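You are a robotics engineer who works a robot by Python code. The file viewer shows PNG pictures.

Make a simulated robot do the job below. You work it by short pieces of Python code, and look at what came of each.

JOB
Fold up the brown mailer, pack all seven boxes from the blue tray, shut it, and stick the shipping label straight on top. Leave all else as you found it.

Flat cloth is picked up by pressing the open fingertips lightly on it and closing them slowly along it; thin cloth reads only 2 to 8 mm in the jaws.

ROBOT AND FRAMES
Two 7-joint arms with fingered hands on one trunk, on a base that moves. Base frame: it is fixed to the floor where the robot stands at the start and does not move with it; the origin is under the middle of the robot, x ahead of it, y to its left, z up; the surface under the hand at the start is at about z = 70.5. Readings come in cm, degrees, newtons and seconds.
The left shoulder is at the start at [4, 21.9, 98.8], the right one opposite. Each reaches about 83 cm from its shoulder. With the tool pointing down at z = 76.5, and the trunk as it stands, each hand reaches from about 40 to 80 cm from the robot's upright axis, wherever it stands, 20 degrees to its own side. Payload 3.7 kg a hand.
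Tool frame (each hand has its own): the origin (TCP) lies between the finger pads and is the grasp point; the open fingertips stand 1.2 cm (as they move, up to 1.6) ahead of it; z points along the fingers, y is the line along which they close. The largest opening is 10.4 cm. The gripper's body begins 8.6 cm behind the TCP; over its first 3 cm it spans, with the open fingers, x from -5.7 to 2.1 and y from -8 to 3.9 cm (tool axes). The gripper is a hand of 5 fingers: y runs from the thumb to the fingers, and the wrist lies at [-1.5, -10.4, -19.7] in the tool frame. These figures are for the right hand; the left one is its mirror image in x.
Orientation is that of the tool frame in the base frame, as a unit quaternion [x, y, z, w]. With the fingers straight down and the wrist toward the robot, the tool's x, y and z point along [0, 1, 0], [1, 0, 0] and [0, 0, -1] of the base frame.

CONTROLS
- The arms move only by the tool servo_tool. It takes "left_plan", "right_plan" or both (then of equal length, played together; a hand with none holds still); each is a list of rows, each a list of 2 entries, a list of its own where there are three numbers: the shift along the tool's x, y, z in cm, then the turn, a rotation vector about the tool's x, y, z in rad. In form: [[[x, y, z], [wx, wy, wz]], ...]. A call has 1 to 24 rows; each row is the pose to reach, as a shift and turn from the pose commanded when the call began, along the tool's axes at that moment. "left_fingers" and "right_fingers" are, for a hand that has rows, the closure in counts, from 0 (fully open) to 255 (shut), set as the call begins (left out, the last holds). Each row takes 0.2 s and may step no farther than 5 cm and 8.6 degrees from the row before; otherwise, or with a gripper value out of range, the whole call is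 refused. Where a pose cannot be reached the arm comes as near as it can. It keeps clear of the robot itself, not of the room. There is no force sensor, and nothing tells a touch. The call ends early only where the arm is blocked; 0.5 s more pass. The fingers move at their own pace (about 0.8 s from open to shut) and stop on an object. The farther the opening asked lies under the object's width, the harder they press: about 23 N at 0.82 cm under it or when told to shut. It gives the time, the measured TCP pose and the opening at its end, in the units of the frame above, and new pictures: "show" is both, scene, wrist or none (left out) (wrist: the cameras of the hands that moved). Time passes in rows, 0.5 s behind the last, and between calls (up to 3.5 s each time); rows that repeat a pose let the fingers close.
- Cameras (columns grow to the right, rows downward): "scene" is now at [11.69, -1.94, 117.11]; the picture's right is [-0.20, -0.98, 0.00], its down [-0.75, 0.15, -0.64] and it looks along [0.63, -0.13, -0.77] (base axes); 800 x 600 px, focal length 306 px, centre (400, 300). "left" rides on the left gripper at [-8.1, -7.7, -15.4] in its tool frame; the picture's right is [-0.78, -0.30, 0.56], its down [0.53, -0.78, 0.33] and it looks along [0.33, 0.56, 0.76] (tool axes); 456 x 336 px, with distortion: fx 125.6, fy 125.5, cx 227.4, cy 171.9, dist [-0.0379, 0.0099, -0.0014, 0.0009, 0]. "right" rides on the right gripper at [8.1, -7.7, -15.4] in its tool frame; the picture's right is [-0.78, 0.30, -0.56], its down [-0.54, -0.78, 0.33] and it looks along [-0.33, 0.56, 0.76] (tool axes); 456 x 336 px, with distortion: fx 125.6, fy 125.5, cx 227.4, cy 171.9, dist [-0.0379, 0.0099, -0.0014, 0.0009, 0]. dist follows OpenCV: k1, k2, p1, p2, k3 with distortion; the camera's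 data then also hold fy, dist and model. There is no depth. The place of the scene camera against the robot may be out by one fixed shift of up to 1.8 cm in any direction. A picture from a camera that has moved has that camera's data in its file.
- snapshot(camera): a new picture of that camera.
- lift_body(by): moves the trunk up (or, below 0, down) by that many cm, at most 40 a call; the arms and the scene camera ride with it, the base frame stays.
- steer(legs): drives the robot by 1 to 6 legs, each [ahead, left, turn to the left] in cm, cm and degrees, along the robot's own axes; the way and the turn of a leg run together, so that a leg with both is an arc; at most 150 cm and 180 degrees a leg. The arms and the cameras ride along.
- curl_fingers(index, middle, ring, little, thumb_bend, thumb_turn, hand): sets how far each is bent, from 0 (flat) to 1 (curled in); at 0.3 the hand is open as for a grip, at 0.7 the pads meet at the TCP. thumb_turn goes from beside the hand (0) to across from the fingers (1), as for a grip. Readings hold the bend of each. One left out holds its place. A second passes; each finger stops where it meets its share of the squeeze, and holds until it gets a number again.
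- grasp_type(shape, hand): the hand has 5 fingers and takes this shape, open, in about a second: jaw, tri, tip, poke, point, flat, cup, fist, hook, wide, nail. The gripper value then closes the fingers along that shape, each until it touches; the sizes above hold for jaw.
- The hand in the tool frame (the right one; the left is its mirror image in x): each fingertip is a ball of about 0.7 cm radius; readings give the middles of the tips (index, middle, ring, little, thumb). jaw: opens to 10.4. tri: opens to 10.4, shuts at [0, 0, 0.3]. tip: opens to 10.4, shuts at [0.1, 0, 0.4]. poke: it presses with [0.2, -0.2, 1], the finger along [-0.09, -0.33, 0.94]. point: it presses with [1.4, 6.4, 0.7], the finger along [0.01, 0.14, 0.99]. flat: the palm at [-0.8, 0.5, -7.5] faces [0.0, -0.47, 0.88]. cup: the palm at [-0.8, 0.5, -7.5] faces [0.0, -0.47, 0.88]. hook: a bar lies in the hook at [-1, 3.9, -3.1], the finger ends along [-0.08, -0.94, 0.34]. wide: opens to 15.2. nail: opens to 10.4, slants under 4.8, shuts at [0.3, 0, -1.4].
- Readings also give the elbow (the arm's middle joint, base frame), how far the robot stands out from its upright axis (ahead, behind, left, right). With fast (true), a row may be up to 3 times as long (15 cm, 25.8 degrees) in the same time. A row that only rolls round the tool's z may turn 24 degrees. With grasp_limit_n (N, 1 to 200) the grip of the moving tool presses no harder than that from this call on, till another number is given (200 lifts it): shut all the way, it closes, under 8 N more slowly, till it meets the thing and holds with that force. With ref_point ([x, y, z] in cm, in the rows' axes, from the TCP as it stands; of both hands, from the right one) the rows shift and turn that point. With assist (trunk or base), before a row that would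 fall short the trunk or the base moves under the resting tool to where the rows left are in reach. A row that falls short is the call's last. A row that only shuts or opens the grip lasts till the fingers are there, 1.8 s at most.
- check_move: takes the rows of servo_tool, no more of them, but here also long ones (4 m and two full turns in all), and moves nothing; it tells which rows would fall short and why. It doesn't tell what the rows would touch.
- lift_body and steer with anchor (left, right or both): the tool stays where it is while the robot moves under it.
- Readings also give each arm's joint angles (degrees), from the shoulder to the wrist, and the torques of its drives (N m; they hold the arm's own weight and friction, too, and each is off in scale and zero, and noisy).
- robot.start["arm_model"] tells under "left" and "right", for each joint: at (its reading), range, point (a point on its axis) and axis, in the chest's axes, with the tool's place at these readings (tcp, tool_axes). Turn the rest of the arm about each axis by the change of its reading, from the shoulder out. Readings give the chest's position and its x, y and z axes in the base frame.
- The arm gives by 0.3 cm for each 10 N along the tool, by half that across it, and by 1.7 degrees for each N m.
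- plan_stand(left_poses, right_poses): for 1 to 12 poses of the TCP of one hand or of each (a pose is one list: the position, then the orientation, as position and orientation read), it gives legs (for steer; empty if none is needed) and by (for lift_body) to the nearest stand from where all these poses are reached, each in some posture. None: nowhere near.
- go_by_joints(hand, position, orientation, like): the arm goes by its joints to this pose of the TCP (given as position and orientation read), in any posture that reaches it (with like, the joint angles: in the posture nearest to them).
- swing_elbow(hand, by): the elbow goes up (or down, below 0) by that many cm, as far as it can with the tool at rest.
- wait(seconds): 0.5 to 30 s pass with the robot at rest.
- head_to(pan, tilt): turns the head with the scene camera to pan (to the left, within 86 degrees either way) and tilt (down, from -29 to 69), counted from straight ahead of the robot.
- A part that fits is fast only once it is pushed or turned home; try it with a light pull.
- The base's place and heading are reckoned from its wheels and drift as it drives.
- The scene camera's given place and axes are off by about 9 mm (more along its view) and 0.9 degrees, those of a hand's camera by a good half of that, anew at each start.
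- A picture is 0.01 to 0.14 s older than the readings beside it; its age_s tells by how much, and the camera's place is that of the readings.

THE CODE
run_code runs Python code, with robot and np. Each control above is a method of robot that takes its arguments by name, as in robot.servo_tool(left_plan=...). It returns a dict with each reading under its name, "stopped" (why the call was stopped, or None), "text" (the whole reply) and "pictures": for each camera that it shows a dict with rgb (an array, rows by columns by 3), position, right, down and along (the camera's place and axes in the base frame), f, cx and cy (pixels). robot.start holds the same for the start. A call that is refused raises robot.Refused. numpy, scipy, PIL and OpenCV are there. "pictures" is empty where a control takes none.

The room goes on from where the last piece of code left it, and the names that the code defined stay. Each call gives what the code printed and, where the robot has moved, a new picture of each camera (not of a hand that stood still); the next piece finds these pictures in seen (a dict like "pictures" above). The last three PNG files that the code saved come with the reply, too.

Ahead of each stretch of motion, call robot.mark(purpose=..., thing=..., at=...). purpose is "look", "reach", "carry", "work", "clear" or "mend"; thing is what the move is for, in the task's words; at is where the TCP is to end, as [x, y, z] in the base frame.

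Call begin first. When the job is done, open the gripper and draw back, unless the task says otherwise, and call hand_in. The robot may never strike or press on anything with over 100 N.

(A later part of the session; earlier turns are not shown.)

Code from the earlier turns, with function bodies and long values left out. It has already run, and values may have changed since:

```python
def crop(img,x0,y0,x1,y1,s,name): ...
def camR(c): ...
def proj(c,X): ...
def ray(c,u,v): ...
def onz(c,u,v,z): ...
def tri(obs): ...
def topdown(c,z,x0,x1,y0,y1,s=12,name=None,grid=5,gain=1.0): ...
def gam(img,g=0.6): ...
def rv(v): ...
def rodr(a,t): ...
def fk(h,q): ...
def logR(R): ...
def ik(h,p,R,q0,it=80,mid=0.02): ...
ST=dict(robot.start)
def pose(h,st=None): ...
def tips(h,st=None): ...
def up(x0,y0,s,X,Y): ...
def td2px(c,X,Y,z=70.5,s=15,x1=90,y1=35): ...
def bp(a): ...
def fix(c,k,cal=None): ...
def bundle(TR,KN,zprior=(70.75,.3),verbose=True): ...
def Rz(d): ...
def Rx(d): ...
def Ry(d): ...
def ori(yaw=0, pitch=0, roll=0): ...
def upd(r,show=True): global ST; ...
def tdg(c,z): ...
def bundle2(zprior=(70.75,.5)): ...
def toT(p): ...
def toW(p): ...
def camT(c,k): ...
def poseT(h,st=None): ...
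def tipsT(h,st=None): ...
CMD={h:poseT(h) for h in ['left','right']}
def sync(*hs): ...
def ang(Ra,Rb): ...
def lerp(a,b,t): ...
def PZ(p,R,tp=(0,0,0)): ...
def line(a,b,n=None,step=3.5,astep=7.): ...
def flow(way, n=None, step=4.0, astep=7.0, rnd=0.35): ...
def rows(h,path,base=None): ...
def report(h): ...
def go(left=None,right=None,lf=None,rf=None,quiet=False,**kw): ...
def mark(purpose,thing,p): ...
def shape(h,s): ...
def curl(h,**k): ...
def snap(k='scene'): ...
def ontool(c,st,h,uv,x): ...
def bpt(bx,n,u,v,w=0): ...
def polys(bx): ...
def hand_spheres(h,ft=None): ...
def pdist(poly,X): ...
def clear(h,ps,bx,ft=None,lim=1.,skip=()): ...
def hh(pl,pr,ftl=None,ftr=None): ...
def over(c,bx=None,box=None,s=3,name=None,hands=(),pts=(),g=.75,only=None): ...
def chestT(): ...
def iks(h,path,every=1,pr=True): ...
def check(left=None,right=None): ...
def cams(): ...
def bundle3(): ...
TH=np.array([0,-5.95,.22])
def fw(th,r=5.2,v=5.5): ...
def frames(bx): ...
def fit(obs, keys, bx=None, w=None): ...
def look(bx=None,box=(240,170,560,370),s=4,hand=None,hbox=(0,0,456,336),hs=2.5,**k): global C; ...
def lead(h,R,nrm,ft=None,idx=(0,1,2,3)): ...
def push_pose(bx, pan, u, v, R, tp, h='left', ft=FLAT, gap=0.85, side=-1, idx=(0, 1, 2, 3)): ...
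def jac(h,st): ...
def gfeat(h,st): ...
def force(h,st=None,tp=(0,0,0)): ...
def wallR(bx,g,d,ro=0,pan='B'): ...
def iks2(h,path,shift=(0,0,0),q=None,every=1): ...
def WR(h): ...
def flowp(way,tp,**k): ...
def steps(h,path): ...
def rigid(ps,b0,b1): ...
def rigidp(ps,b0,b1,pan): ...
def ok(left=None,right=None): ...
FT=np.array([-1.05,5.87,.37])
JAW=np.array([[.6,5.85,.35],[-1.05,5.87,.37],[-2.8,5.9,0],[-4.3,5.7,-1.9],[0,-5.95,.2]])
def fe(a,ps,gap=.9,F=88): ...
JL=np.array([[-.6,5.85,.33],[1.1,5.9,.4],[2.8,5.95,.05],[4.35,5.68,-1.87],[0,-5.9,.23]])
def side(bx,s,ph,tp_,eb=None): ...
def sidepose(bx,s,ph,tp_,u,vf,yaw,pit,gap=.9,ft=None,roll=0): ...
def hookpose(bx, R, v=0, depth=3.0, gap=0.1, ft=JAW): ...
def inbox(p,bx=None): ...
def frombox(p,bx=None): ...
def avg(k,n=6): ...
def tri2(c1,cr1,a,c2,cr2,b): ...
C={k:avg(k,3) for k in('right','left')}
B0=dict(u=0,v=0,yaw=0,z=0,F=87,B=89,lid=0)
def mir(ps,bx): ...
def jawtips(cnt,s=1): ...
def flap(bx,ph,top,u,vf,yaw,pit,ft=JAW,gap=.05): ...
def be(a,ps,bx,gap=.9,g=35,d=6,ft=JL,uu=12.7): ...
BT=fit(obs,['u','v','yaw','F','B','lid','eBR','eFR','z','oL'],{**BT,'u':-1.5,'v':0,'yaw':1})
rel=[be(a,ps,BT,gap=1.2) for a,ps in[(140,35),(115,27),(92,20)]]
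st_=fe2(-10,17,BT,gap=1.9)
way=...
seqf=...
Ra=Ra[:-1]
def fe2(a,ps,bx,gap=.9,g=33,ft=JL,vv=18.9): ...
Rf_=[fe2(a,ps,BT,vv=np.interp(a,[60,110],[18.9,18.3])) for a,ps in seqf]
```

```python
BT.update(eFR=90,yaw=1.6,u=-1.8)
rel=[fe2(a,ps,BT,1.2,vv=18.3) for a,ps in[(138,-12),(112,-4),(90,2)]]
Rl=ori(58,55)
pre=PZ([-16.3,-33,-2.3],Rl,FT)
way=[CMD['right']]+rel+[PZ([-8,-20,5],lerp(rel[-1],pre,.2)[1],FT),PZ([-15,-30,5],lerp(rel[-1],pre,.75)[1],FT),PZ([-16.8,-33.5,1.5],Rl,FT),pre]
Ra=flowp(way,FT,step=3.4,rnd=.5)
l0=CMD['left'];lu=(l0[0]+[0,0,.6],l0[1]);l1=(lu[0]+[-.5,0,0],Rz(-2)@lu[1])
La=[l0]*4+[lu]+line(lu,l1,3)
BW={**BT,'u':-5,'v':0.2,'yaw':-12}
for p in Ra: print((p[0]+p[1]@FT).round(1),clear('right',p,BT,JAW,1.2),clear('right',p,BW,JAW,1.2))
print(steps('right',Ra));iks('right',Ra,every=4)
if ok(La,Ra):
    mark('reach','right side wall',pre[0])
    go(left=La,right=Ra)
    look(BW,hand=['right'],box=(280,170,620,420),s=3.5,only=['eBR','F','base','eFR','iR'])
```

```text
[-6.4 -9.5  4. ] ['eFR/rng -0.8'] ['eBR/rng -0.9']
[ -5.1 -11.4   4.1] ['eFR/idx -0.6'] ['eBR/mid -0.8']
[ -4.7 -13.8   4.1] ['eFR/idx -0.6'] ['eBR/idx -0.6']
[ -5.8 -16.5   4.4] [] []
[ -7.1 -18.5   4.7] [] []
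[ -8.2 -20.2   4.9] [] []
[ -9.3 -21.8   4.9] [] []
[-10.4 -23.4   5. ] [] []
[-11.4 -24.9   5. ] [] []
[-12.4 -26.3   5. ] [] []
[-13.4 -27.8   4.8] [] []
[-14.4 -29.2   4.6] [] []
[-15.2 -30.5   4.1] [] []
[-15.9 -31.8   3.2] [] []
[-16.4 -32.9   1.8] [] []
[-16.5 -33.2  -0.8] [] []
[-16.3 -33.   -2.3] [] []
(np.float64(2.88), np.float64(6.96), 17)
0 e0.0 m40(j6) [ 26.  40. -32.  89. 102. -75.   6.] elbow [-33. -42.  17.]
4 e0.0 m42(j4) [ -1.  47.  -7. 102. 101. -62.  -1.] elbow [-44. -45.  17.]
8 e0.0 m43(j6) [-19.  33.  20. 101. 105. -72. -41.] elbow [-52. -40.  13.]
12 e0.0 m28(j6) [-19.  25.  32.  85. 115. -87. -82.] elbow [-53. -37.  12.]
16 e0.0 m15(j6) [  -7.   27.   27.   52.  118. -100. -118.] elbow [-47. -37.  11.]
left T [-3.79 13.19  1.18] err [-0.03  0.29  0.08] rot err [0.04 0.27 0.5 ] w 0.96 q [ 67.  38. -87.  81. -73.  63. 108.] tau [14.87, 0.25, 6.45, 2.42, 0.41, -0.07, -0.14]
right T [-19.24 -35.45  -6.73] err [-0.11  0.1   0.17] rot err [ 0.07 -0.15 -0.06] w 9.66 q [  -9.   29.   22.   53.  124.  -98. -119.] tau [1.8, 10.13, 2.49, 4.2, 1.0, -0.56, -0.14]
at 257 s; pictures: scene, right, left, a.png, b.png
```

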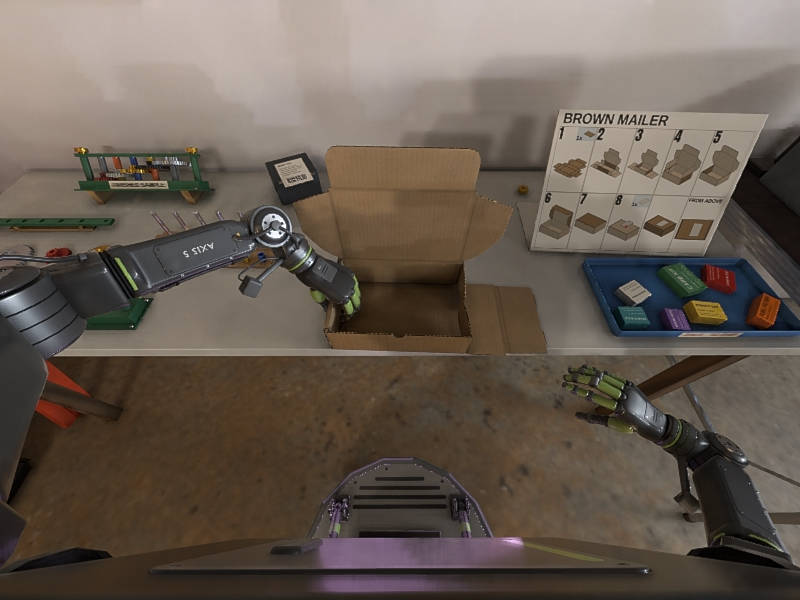

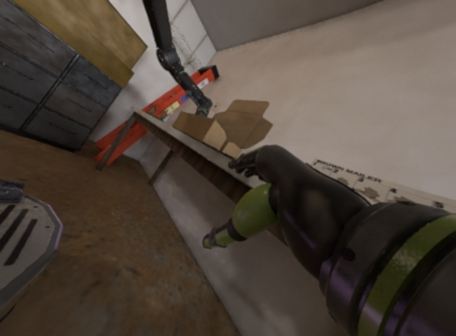

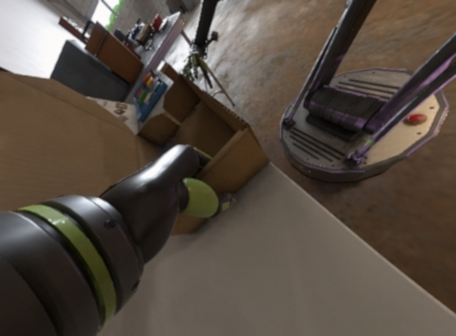

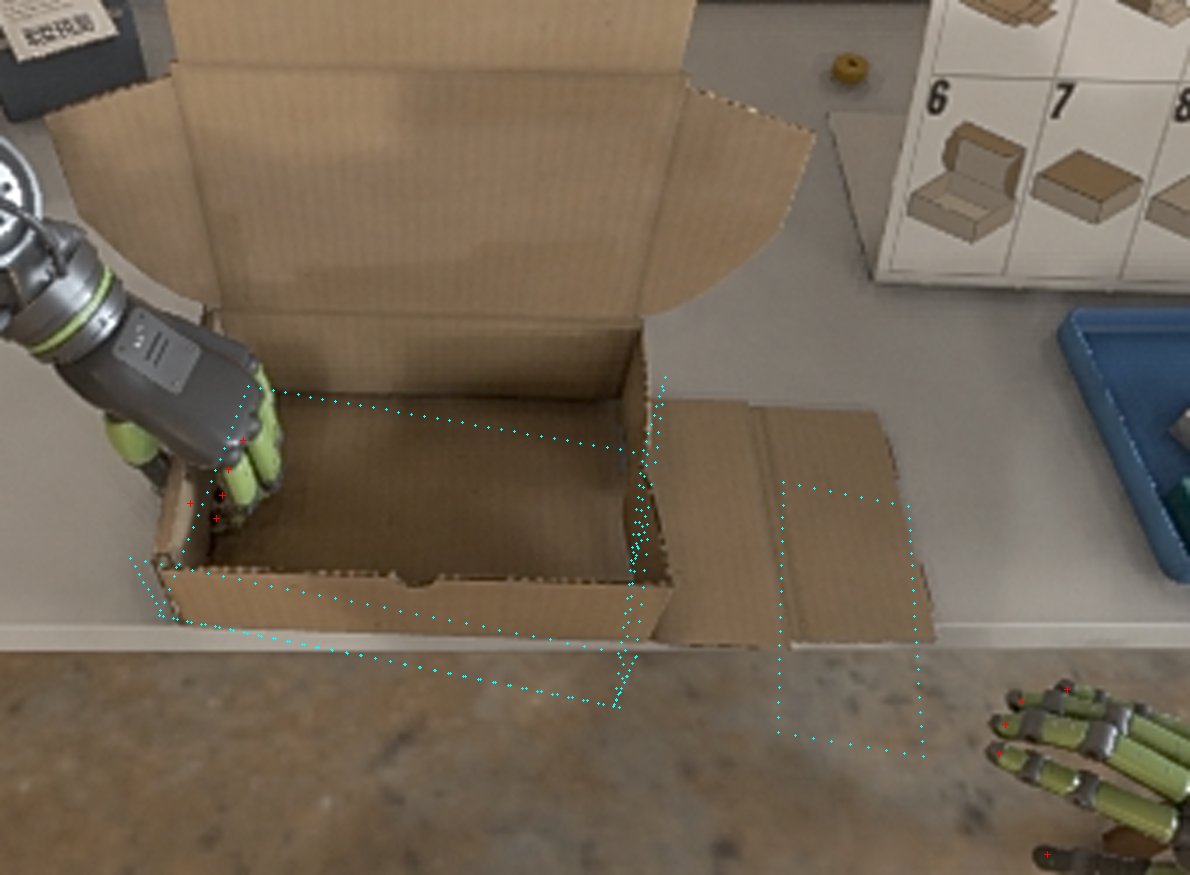

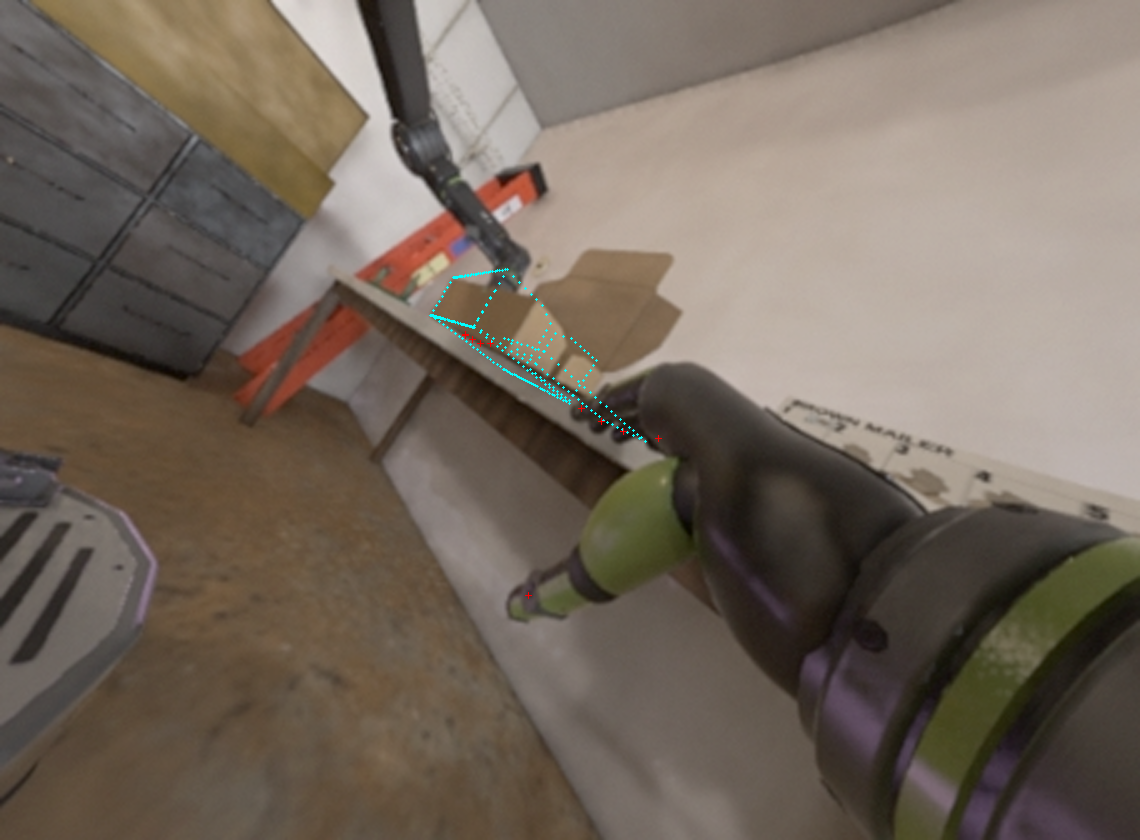

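```python
obs=[(C['scene'],(280,170,3.5),[('F',-16.35,-12.9,671,584),('base',-8.6,-12.9,652,640),('B',16.4,-12.5,640,318),('iR',-8,-29.25,934,642),('iR',8,-29.25,877,412),('wR',30.2,-18.9,816,133),('lid',33.2,-12.1,684,72),('lid',33.2,12.1,175,63),('base',-8.65,13.2,180,622),('F',-16.35,12.9,162,570)])]
BT=fit(obs,['u','v','yaw','F','B','lid'],{**BT,'eFR':97})
l0=CMD['left'];pv=l0[0].copy()
l1=(pv+[-.2,0.6,0],Rz(-8.6)@l0[1])
La=line(l0,l1,4)+[(l1[0]-[0,0,.35],l1[1]),(l1[0]-[0,0,.7],l1[1])]
mark('carry','brown mailer, flap over the table edge',l1[0])
go(left=La)
look(None,hand=['right'],box=(280,170,620,420),s=3.5,hbox=(150,80,310,220),hs=6)
```

```text
{'u': -3.08, 'v': -0.25, 'yaw': -2.19, 'F': 84.87, 'B': 89.62, 'lid': 0.1} rms 0.70 max 2.1
left T [-3.94 13.43  1.13] err [ 0.02 -0.08  0.73] rot err [-0.48 -0.06  0.34] w 0.97 q [ 67.  37. -86.  77. -71.  68.  98.] tau [9.0, 0.61, 2.04, 1.65, -0.67, 0.33, -0.24]
at 259 s; pictures: scene, left, a.png, b.png
```

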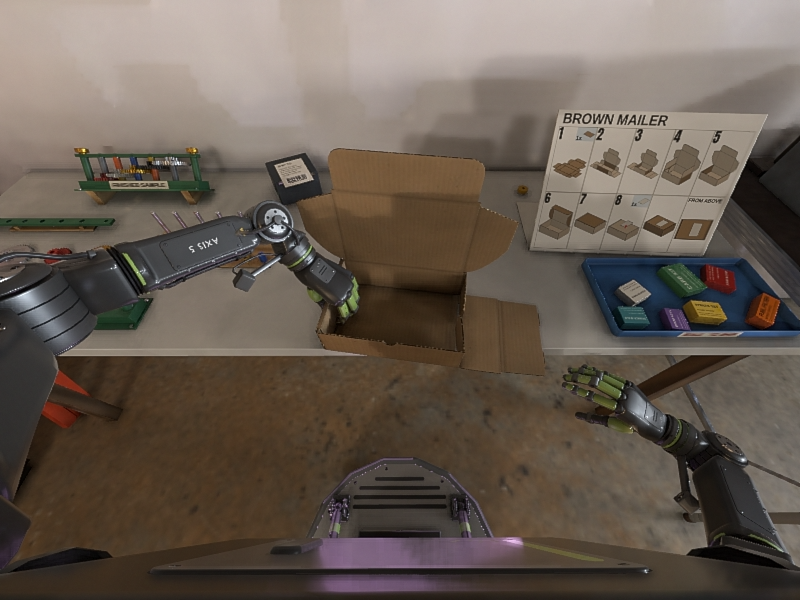

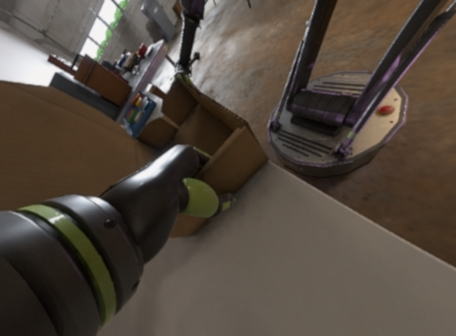

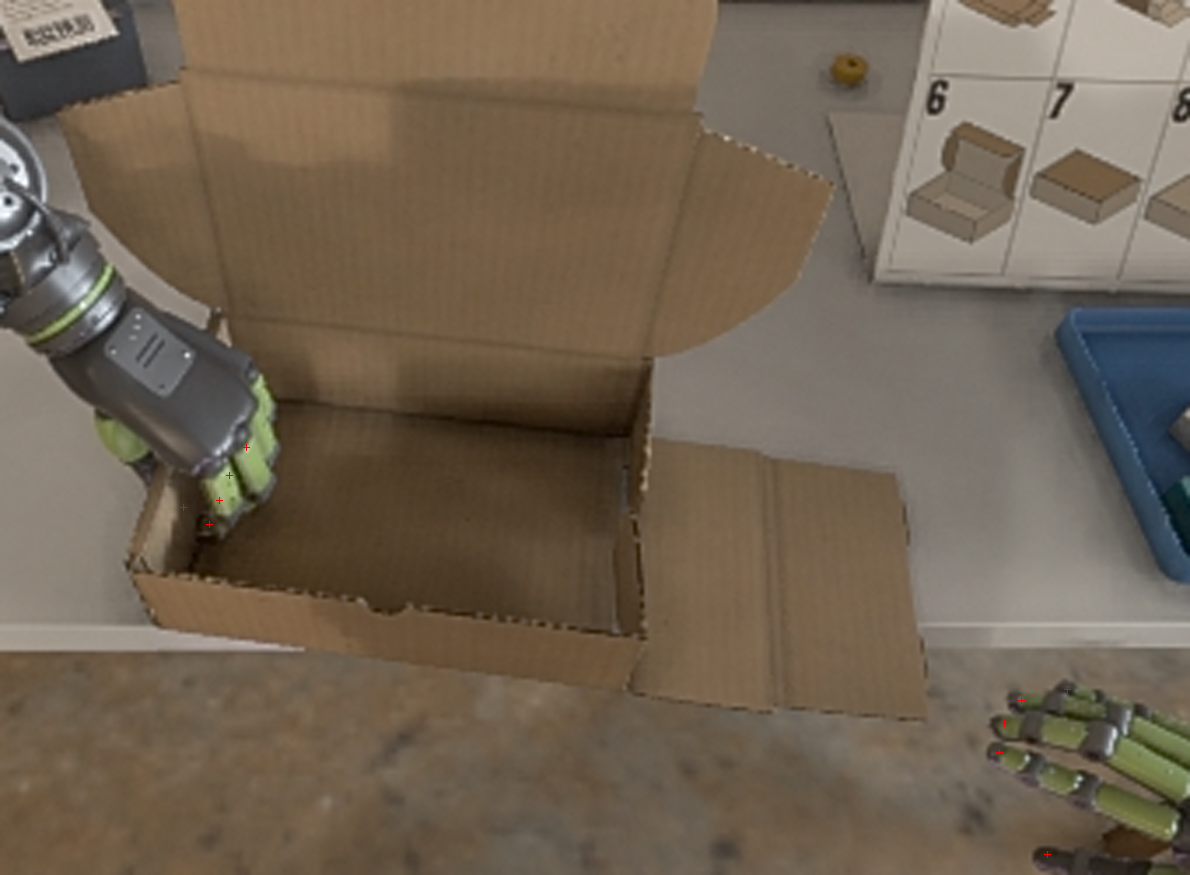

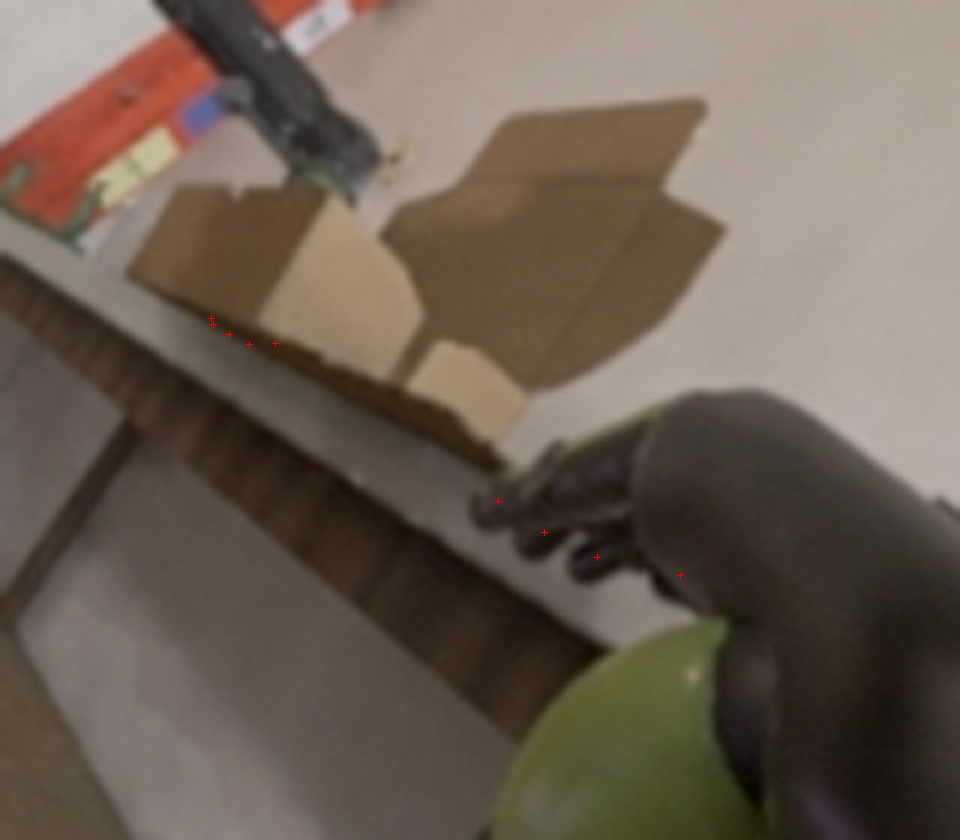

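```python
obs=[(C['scene'],(280,170,3.5),[('F',-16.35,-12.9,645,638),('base',-8.6,-12.9,627,688),('B',16.4,-12.5,650,358),('iR',-8,-29.25,924,718),('iR',8,-29.25,895,474),('wR',30.2,-18.9,835,185),('lid',33.2,-12.1,698,114),('lid',33.2,12.1,183,69),('base',-8.65,13.2,158,626),('F',-16.35,12.9,135,572),('oR',-8.65,-21.05,771,711),('eFR',-8.85,-21.05,615,530)])]
BT=fit(obs,['u','v','yaw','F','B','lid','eFR'],{**BT,'yaw':-9})
print(bpt(BT,'iR',-8,-29.25),bpt(BT,'iR',0,-29.25))
S1=[(0,0,-5.9,27,66,55),(8,0,-5.9,27,67,55),(17,0,-5.8,27,69,54),(27,0,-5.7,27,72,52),(38,1,-5.5,27,75,50),(49,2,-5.3,27,77,48),(59,3,-5.1,27,79,46),(68,4,-4.9,27,81,44),(76,5,-4.7,27,83,42),(82,7,-4.5,27,85,40),(85,10,-4.4,27,86,39)]
P=[flap(BT,*a) for a in S1]
p0=P[0][0];under=(p0[0]+[0,0,-.8],p0[1])
ap=line(CMD['right'],under,3)
for p in ap: print((p[0]+p[1]@FT).round(1),clear('right',p,BT,JAW,1.5))
for p,b in P: print((p[0]+p[1]@FT).round(1),clear('right',p,b,JAW,1.5))
Rp=ap+[p for p,b in P[1:]];print(steps('right',Rp),ok(right=Rp))
```

```text
{'u': -4.69, 'v': 0.28, 'yaw': -8.26, 'F': 84.15, 'B': 90.43, 'lid': -0.69, 'eFR': 96.01} rms 1.14 max 5.6
[-16.81 -27.52   0.  ] [ -8.89 -28.67   0.  ]
[-15.7 -30.5  -2.8] []
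[-15.  -28.1  -3.3] ['table/lit 1.2']
[-14.4 -25.6  -3.8] ['iR/mid 0.7', 'table/lit 0.6']
[-14.4 -25.6  -3. ] ['iR/mid 0.1', 'table/lit 0.6']
[-14.4 -25.8  -0.4] ['iR/mid 0.1', 'table/lit 0.8']
[-14.3 -25.6   2.2] ['iR/mid 0.1']
[-14.1 -24.8   5. ] ['iR/mid 0.1']
[-13.7 -23.4   7.7] ['iR/idx 0.1']
[-13.2 -21.7   9.8] ['iR/idx 0.1']
[-12.8 -19.8  11.4] ['iR/idx 0.1']
[-12.3 -17.9  12.6] ['iR/idx 0.1']
[-11.8 -16.   13.3] ['iR/idx 0.1']
[-11.4 -14.3  13.7] ['iR/idx 0.1']
[-11.1 -13.3  13.8] ['iR/idx 0.1']
(np.float64(3.38), np.float64(3.61), 13) True
at 262 s; pictures: scene
```

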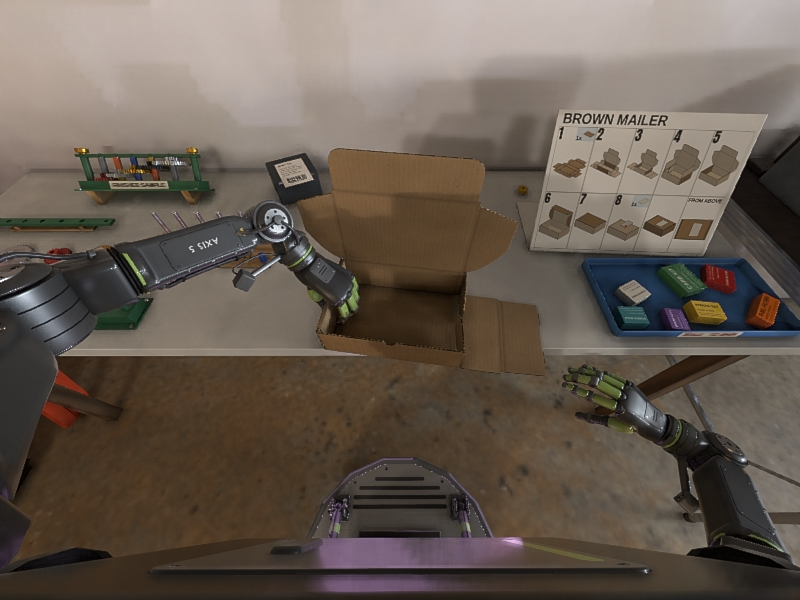

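```python
vd=Rz(BT['yaw'])@np.array([0,1.,0]);ud=Rz(BT['yaw'])@np.array([1.,0,0])
pL,RL=poseT('left');print((frombox([-1,13.35,8])-pL)@RL)
S1[0]=(0,0,-6.4,27,66,55);S1[1]=(8,0,-6.4,27,67,55);S1[2]=(17,0,-6.2,27,69,54);S1[3]=(27,0,-6,27,72,52)
P=[flap(BT,*a) for a in S1]
p0=P[0][0];under=(p0[0]+[0,0,-.8],p0[1])
Rp=line(CMD['right'],under,3)+[p for p,b in P[1:]]
l0=CMD['left'];l1=(l0[0],rv(ud*np.radians(5))@l0[1])
mark('work','fold up the right side wall',Rp[-1][0])
go(left=line(l0,l1,3),right=Rp)
look(P[-1][1],hand=['right','left'],box=(280,170,620,420),s=3.5,only=['eBR','F','base','eFR','iR','oR'])
```

```text
[ 0.12 -0.57 -6.85]
left T [-3.86 13.48  1.19] err [ 0.11 -0.03  0.79] rot err [-0.33 -0.25  0.21] w 1.0 q [ 69.  35. -88.  79. -75.  68. 103.] tau [10.5, 0.96, 2.6, 1.13, -0.89, 0.04, -0.37]
right T [-13.22 -17.82  10.38] err [-0.07 -0.04 -0.05] rot err [ 0.2   0.02 -0.23] w 9.5 q [ -3.  36.   4. 109. 108. -74. -70.] tau [6.14, 6.74, 3.36, 4.36, 1.11, 0.4, -0.14]
at 267 s; pictures: scene, right, left, a.png, b.png, c.png
```

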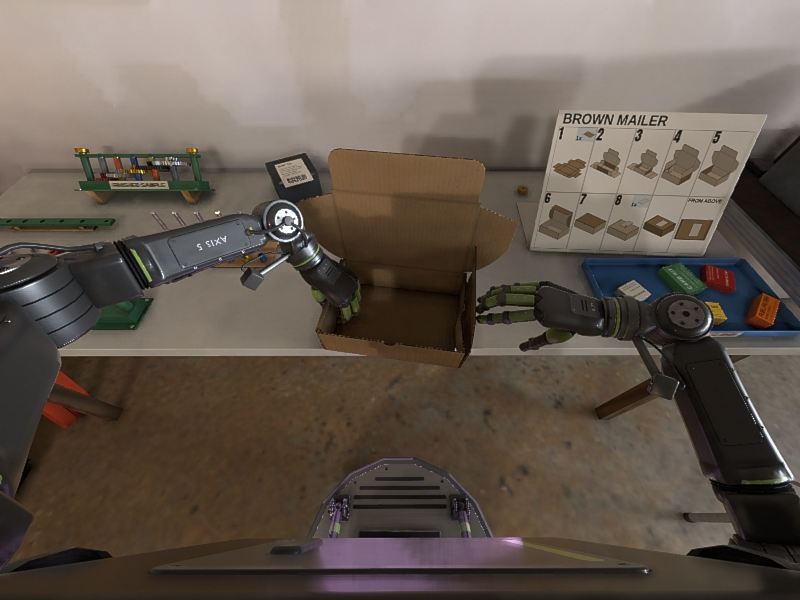

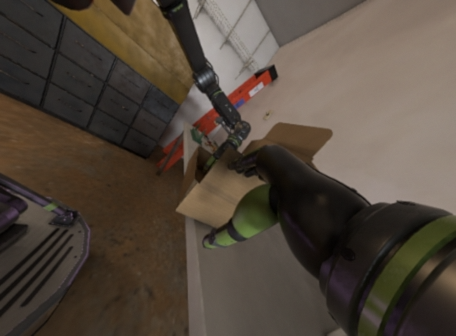

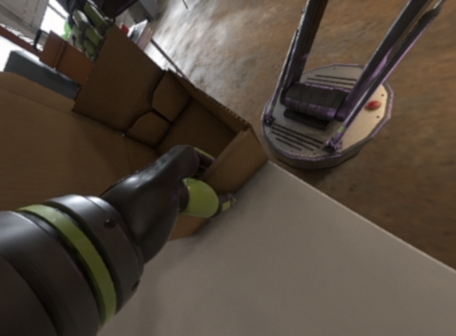

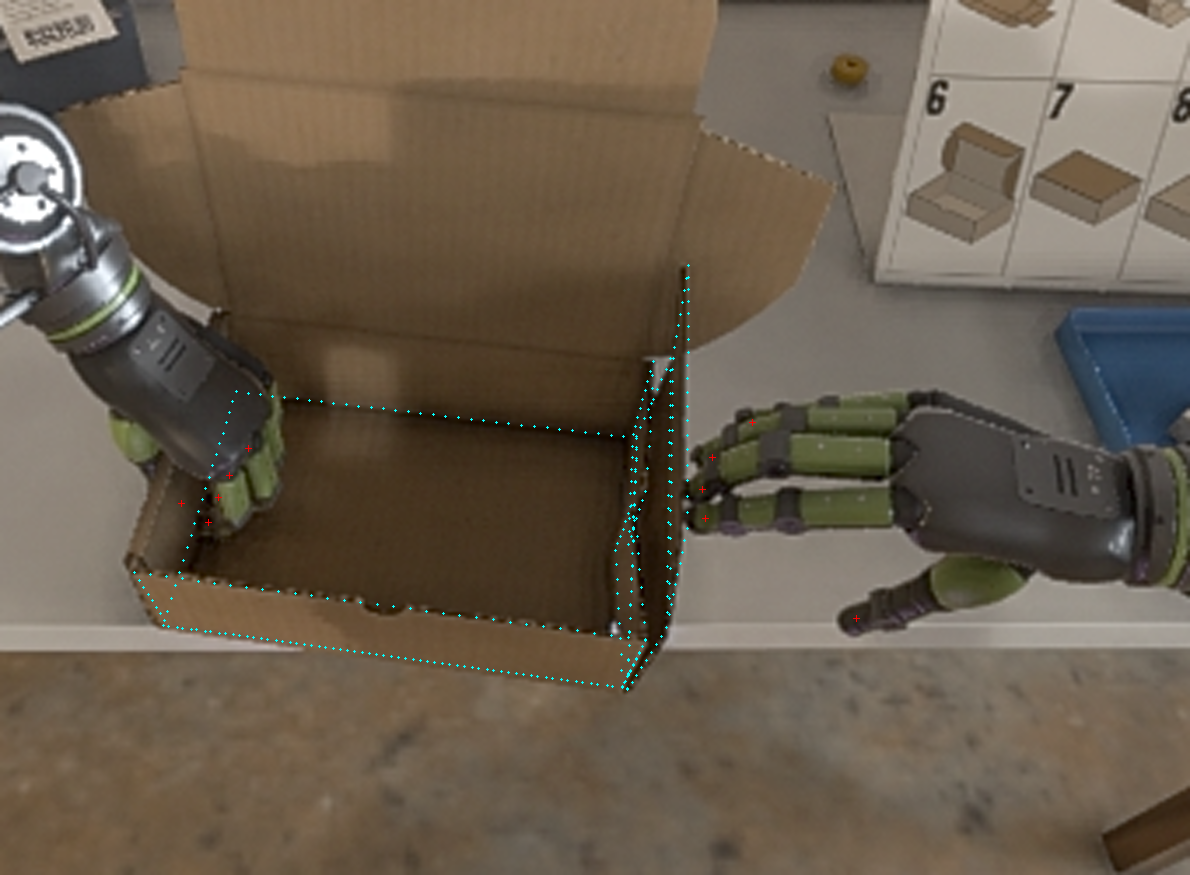

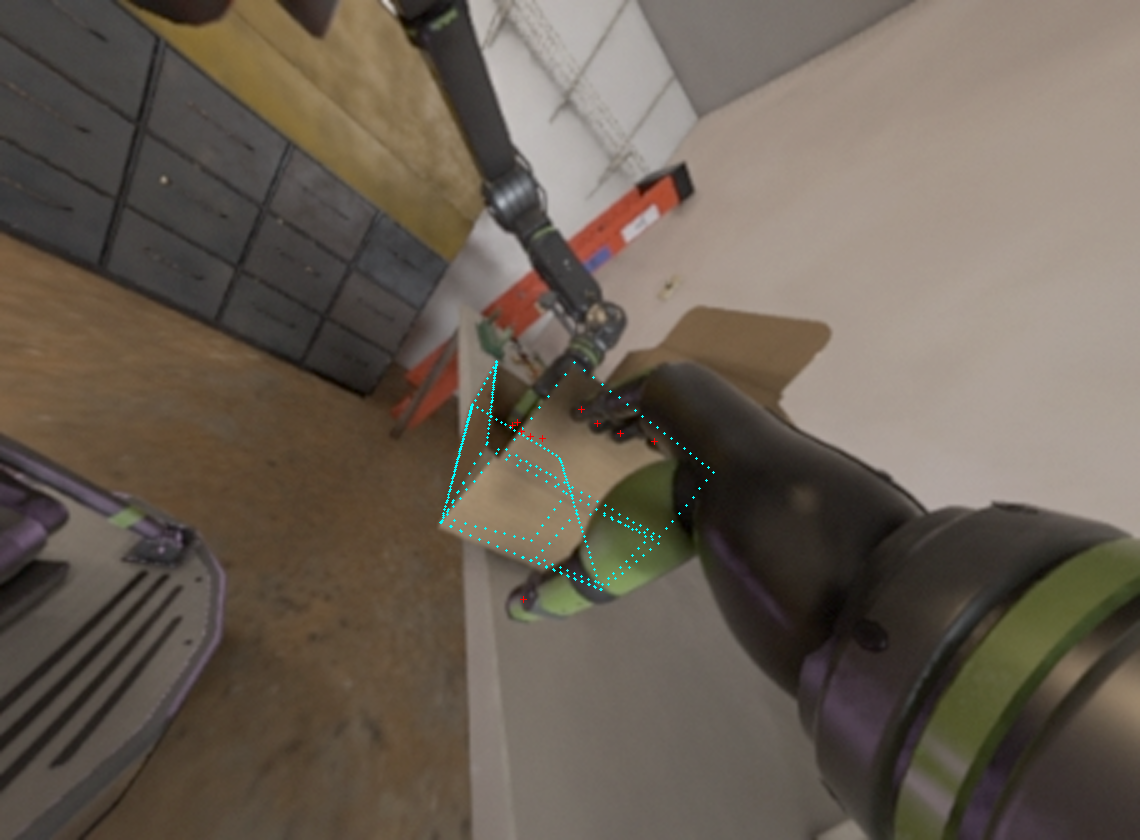

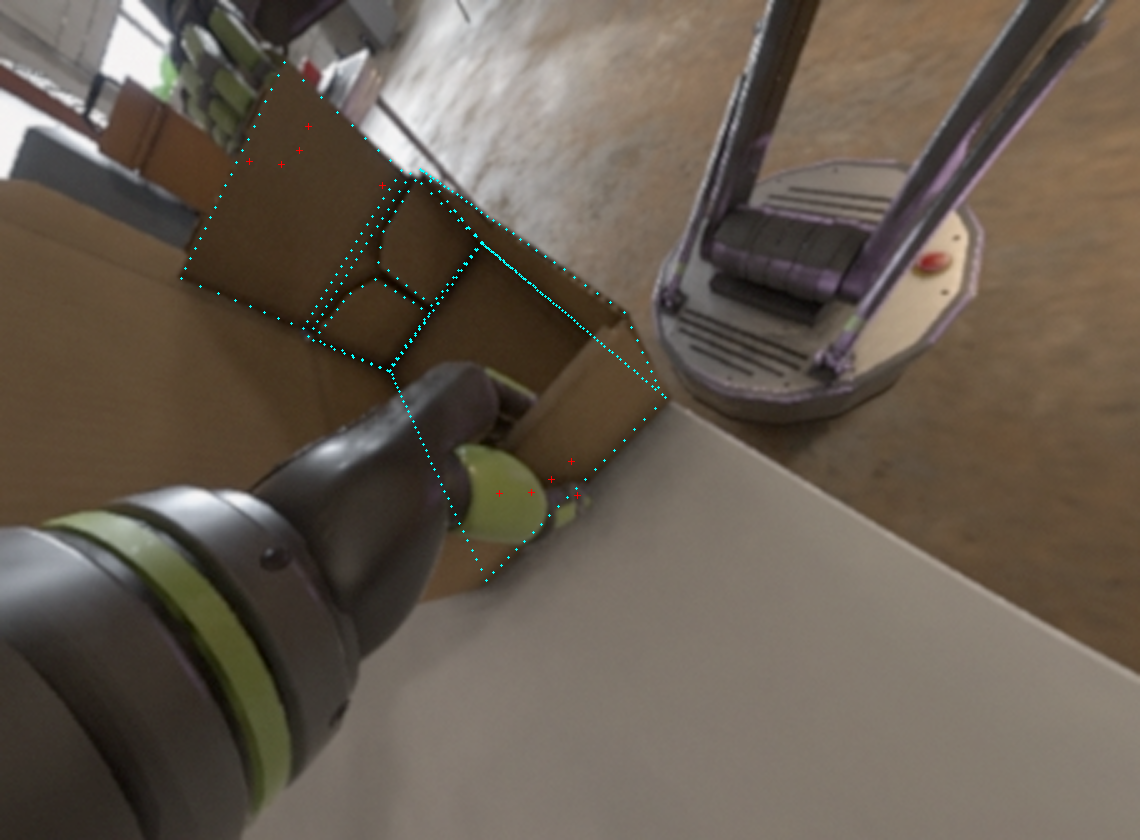

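```python
J100=jawtips(100)
S2=[(86,16,-4.3,27,87,38),(87,30,-4.1,27,88,37),(88,45,-3.9,27,89,35),(88,60,-3.7,27,90,32),(88,75,-3.5,27,90,28),(88,89,-3.4,27,90,25),(87.5,99,-3.4,27,90,22)]
P=[flap(BT,*a,ft=J100) for a in S2]
for p,b in P: print(inbox(p[0]+p[1]@J100[1]).round(1),inbox(p[0]+p[1]@J100[4]).round(1),clear('right',p,b,J100,1.))
Rp=[p for p,b in P];print(steps('right',Rp))
mark('work','roll over the right side wall',Rp[-1][0])
go(right=Rp,rf=100);print(ST['right_bend'],ST['right_fingertips'],inbox(tipsT('right')))
look(P[-1][1],hand=['right','left'],box=(280,170,620,420),s=3.5,only=['eBR','F','base','eFR','iR','oR'])
```

```text
[ -4.3 -13.5  13.9] [ -5.7 -19.7   9.2] ['iR/idx 0.1']
[ -4.1 -11.9  13.6] [ -5.4 -18.2   9.1] ['iR/idx 0.1']
[ -3.9 -10.3  12.9] [ -5.1 -16.7   8.6] ['iR/idx 0.1']
[-3.7 -9.2 12. ] [ -4.8 -15.8   8. ] ['iR/mid 0.1']
[-3.5 -8.3 10.8] [ -4.6 -15.2   7.2] ['oR/th 0.8', 'sR/th 0.9', 'iR/mid 0.1']
[-3.4 -7.8  9.5] [ -4.5 -14.9   6.3] ['oR/th 0.5', 'sR/th 0.8', 'iR/mid 0.1']
[-3.4 -7.7  8.6] [ -4.5 -15.    5.8] ['oR/th 0.6', 'sR/th 0.8', 'iR/mid 0.1']
(np.float64(2.73), np.float64(4.0), 7)
right T [-10.65 -10.27   7.63] err [0.1  0.1  0.14] rot err [0.05 0.13 0.06] w 6.28 q [ 14.  34. -18. 110.  86. -73. -53.] tau [7.01, 5.43, 4.0, 4.26, 0.48, 0.45, -0.17]
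[0.46, 0.46, 0.45, 0.49, 0.46, 0.99] [[0.63, 3.89, 0.39], [-1.06, 3.89, 0.36], [-2.69, 4.01, 0.01], [-4.15, 3.44, -1.0], [0.01, -3.94, 0.34]] [[ -5.02  -7.54   8.73]
 [ -3.33  -7.55   8.75]
 [ -1.69  -7.57   9.12]
 [ -0.23  -8.48   9.84]
 [ -4.39 -14.82   5.84]]
at 269 s; pictures: scene, right, a.png, b.png, c.png
```

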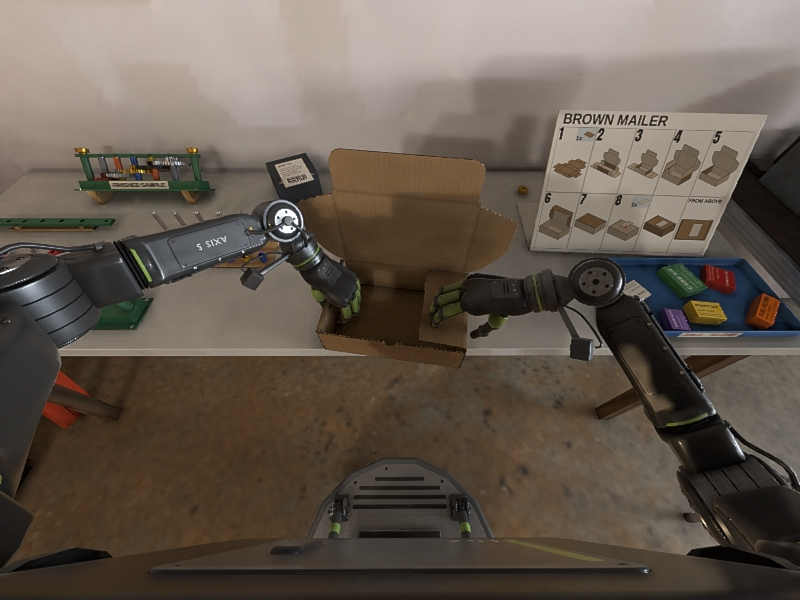

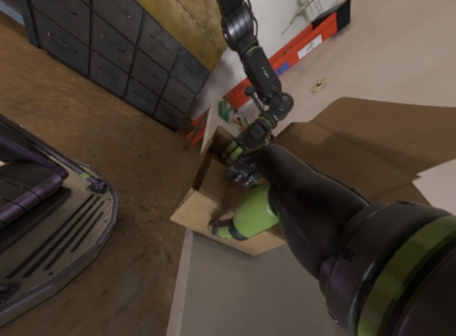

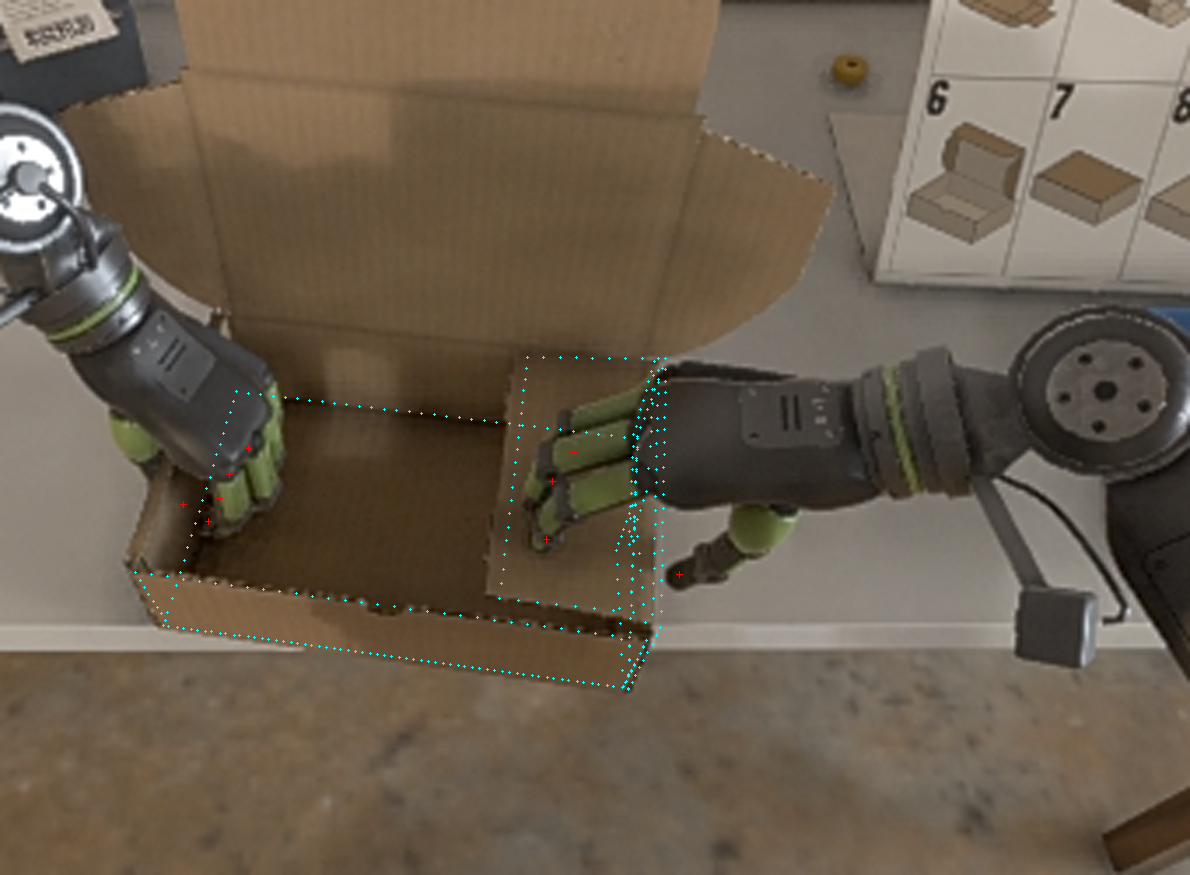

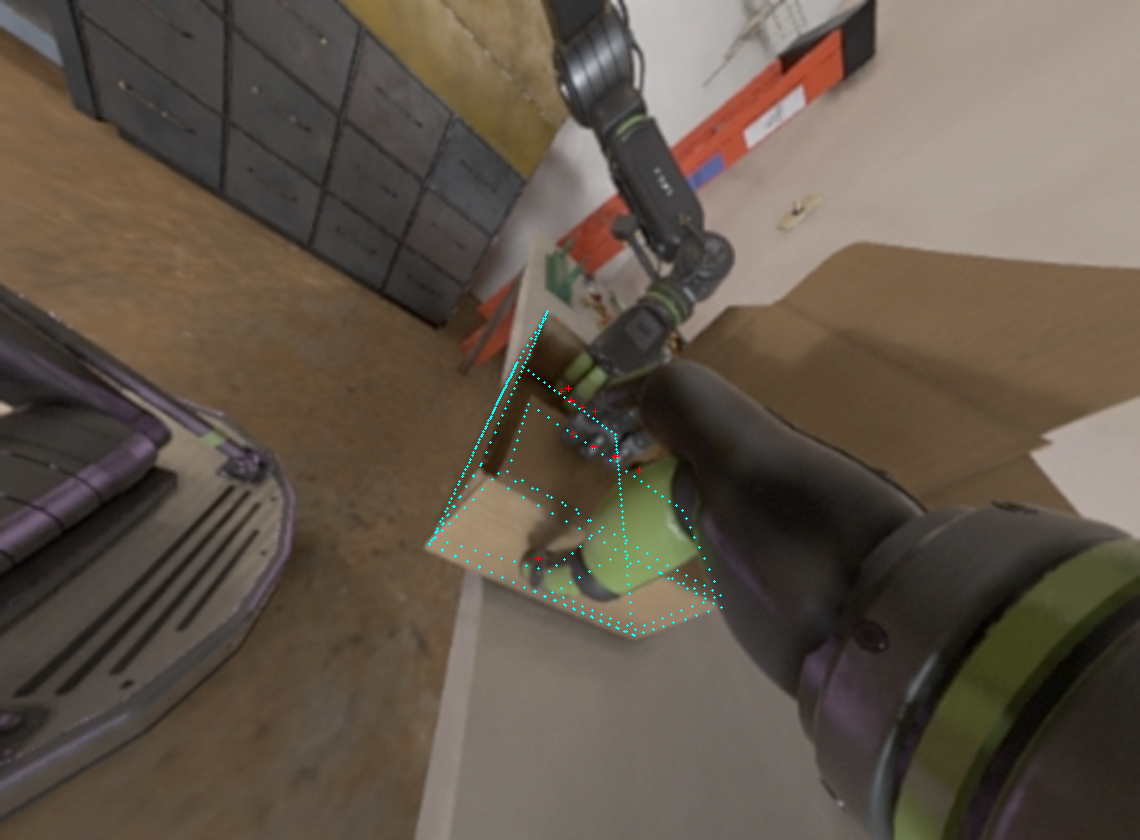

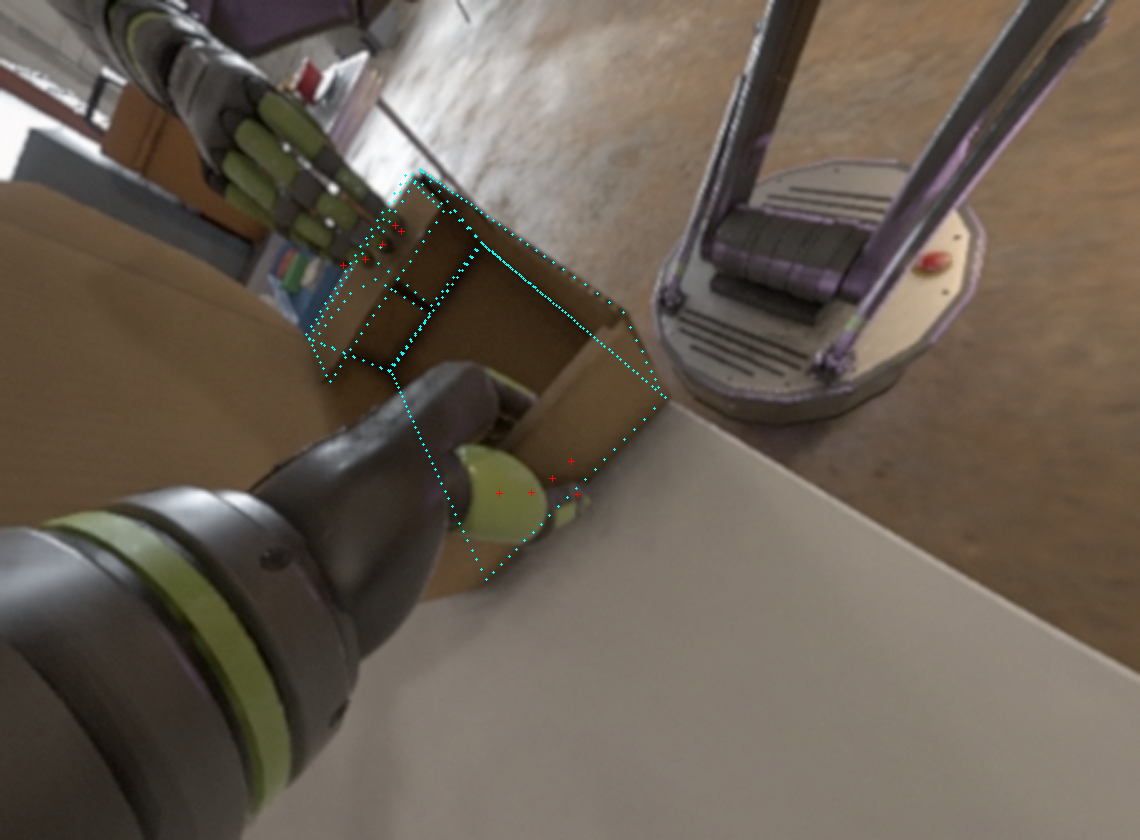

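```python
Rp=[PZ(frombox([u_,-v_,z_]),ori(BT['yaw']+90,pt),J100[1]) for u_,v_,z_,pt in[(-3.3,7.8,7.3,19),(-3.1,8.1,6.0,15),(-2.9,8.5,4.7,11),(-2.7,8.85,3.5,7),(-2.5,9.1,2.5,4),(-2.4,9.3,1.7,1)]]
print(steps('right',Rp))
mark('work','right inner wall',Rp[-1][0])
go(right=Rp);print(ST['right_bend'],inbox(tipsT('right')))
b=side(BT,-1,90,158)
look(b,hand=['right','left'],box=(280,170,620,420),s=3.5,only=['iR','oR'],hbox=(80,30,320,270),hs=4)
```

```text
(np.float64(1.14), np.float64(4.0), 6)
right T [ -9.95 -11.98   2.26] err [0.06 0.26 0.25] rot err [ 0.39  0.07 -0.06] w 6.48 q [ 22.  34. -30. 107.  68. -79. -44.] tau [8.06, 5.36, 4.34, 3.54, 0.32, 0.19, -0.25]
[0.45, 0.46, 0.45, 0.49, 0.46, 0.99] [[ -3.94  -8.95   1.86]
 [ -2.38  -8.99   1.99]
 [ -0.75  -8.88   2.34]
 [  0.71  -9.47   3.33]
 [ -3.46 -16.81   1.83]]
at 271 s; pictures: scene, right, a.png, b.png, c.png
```

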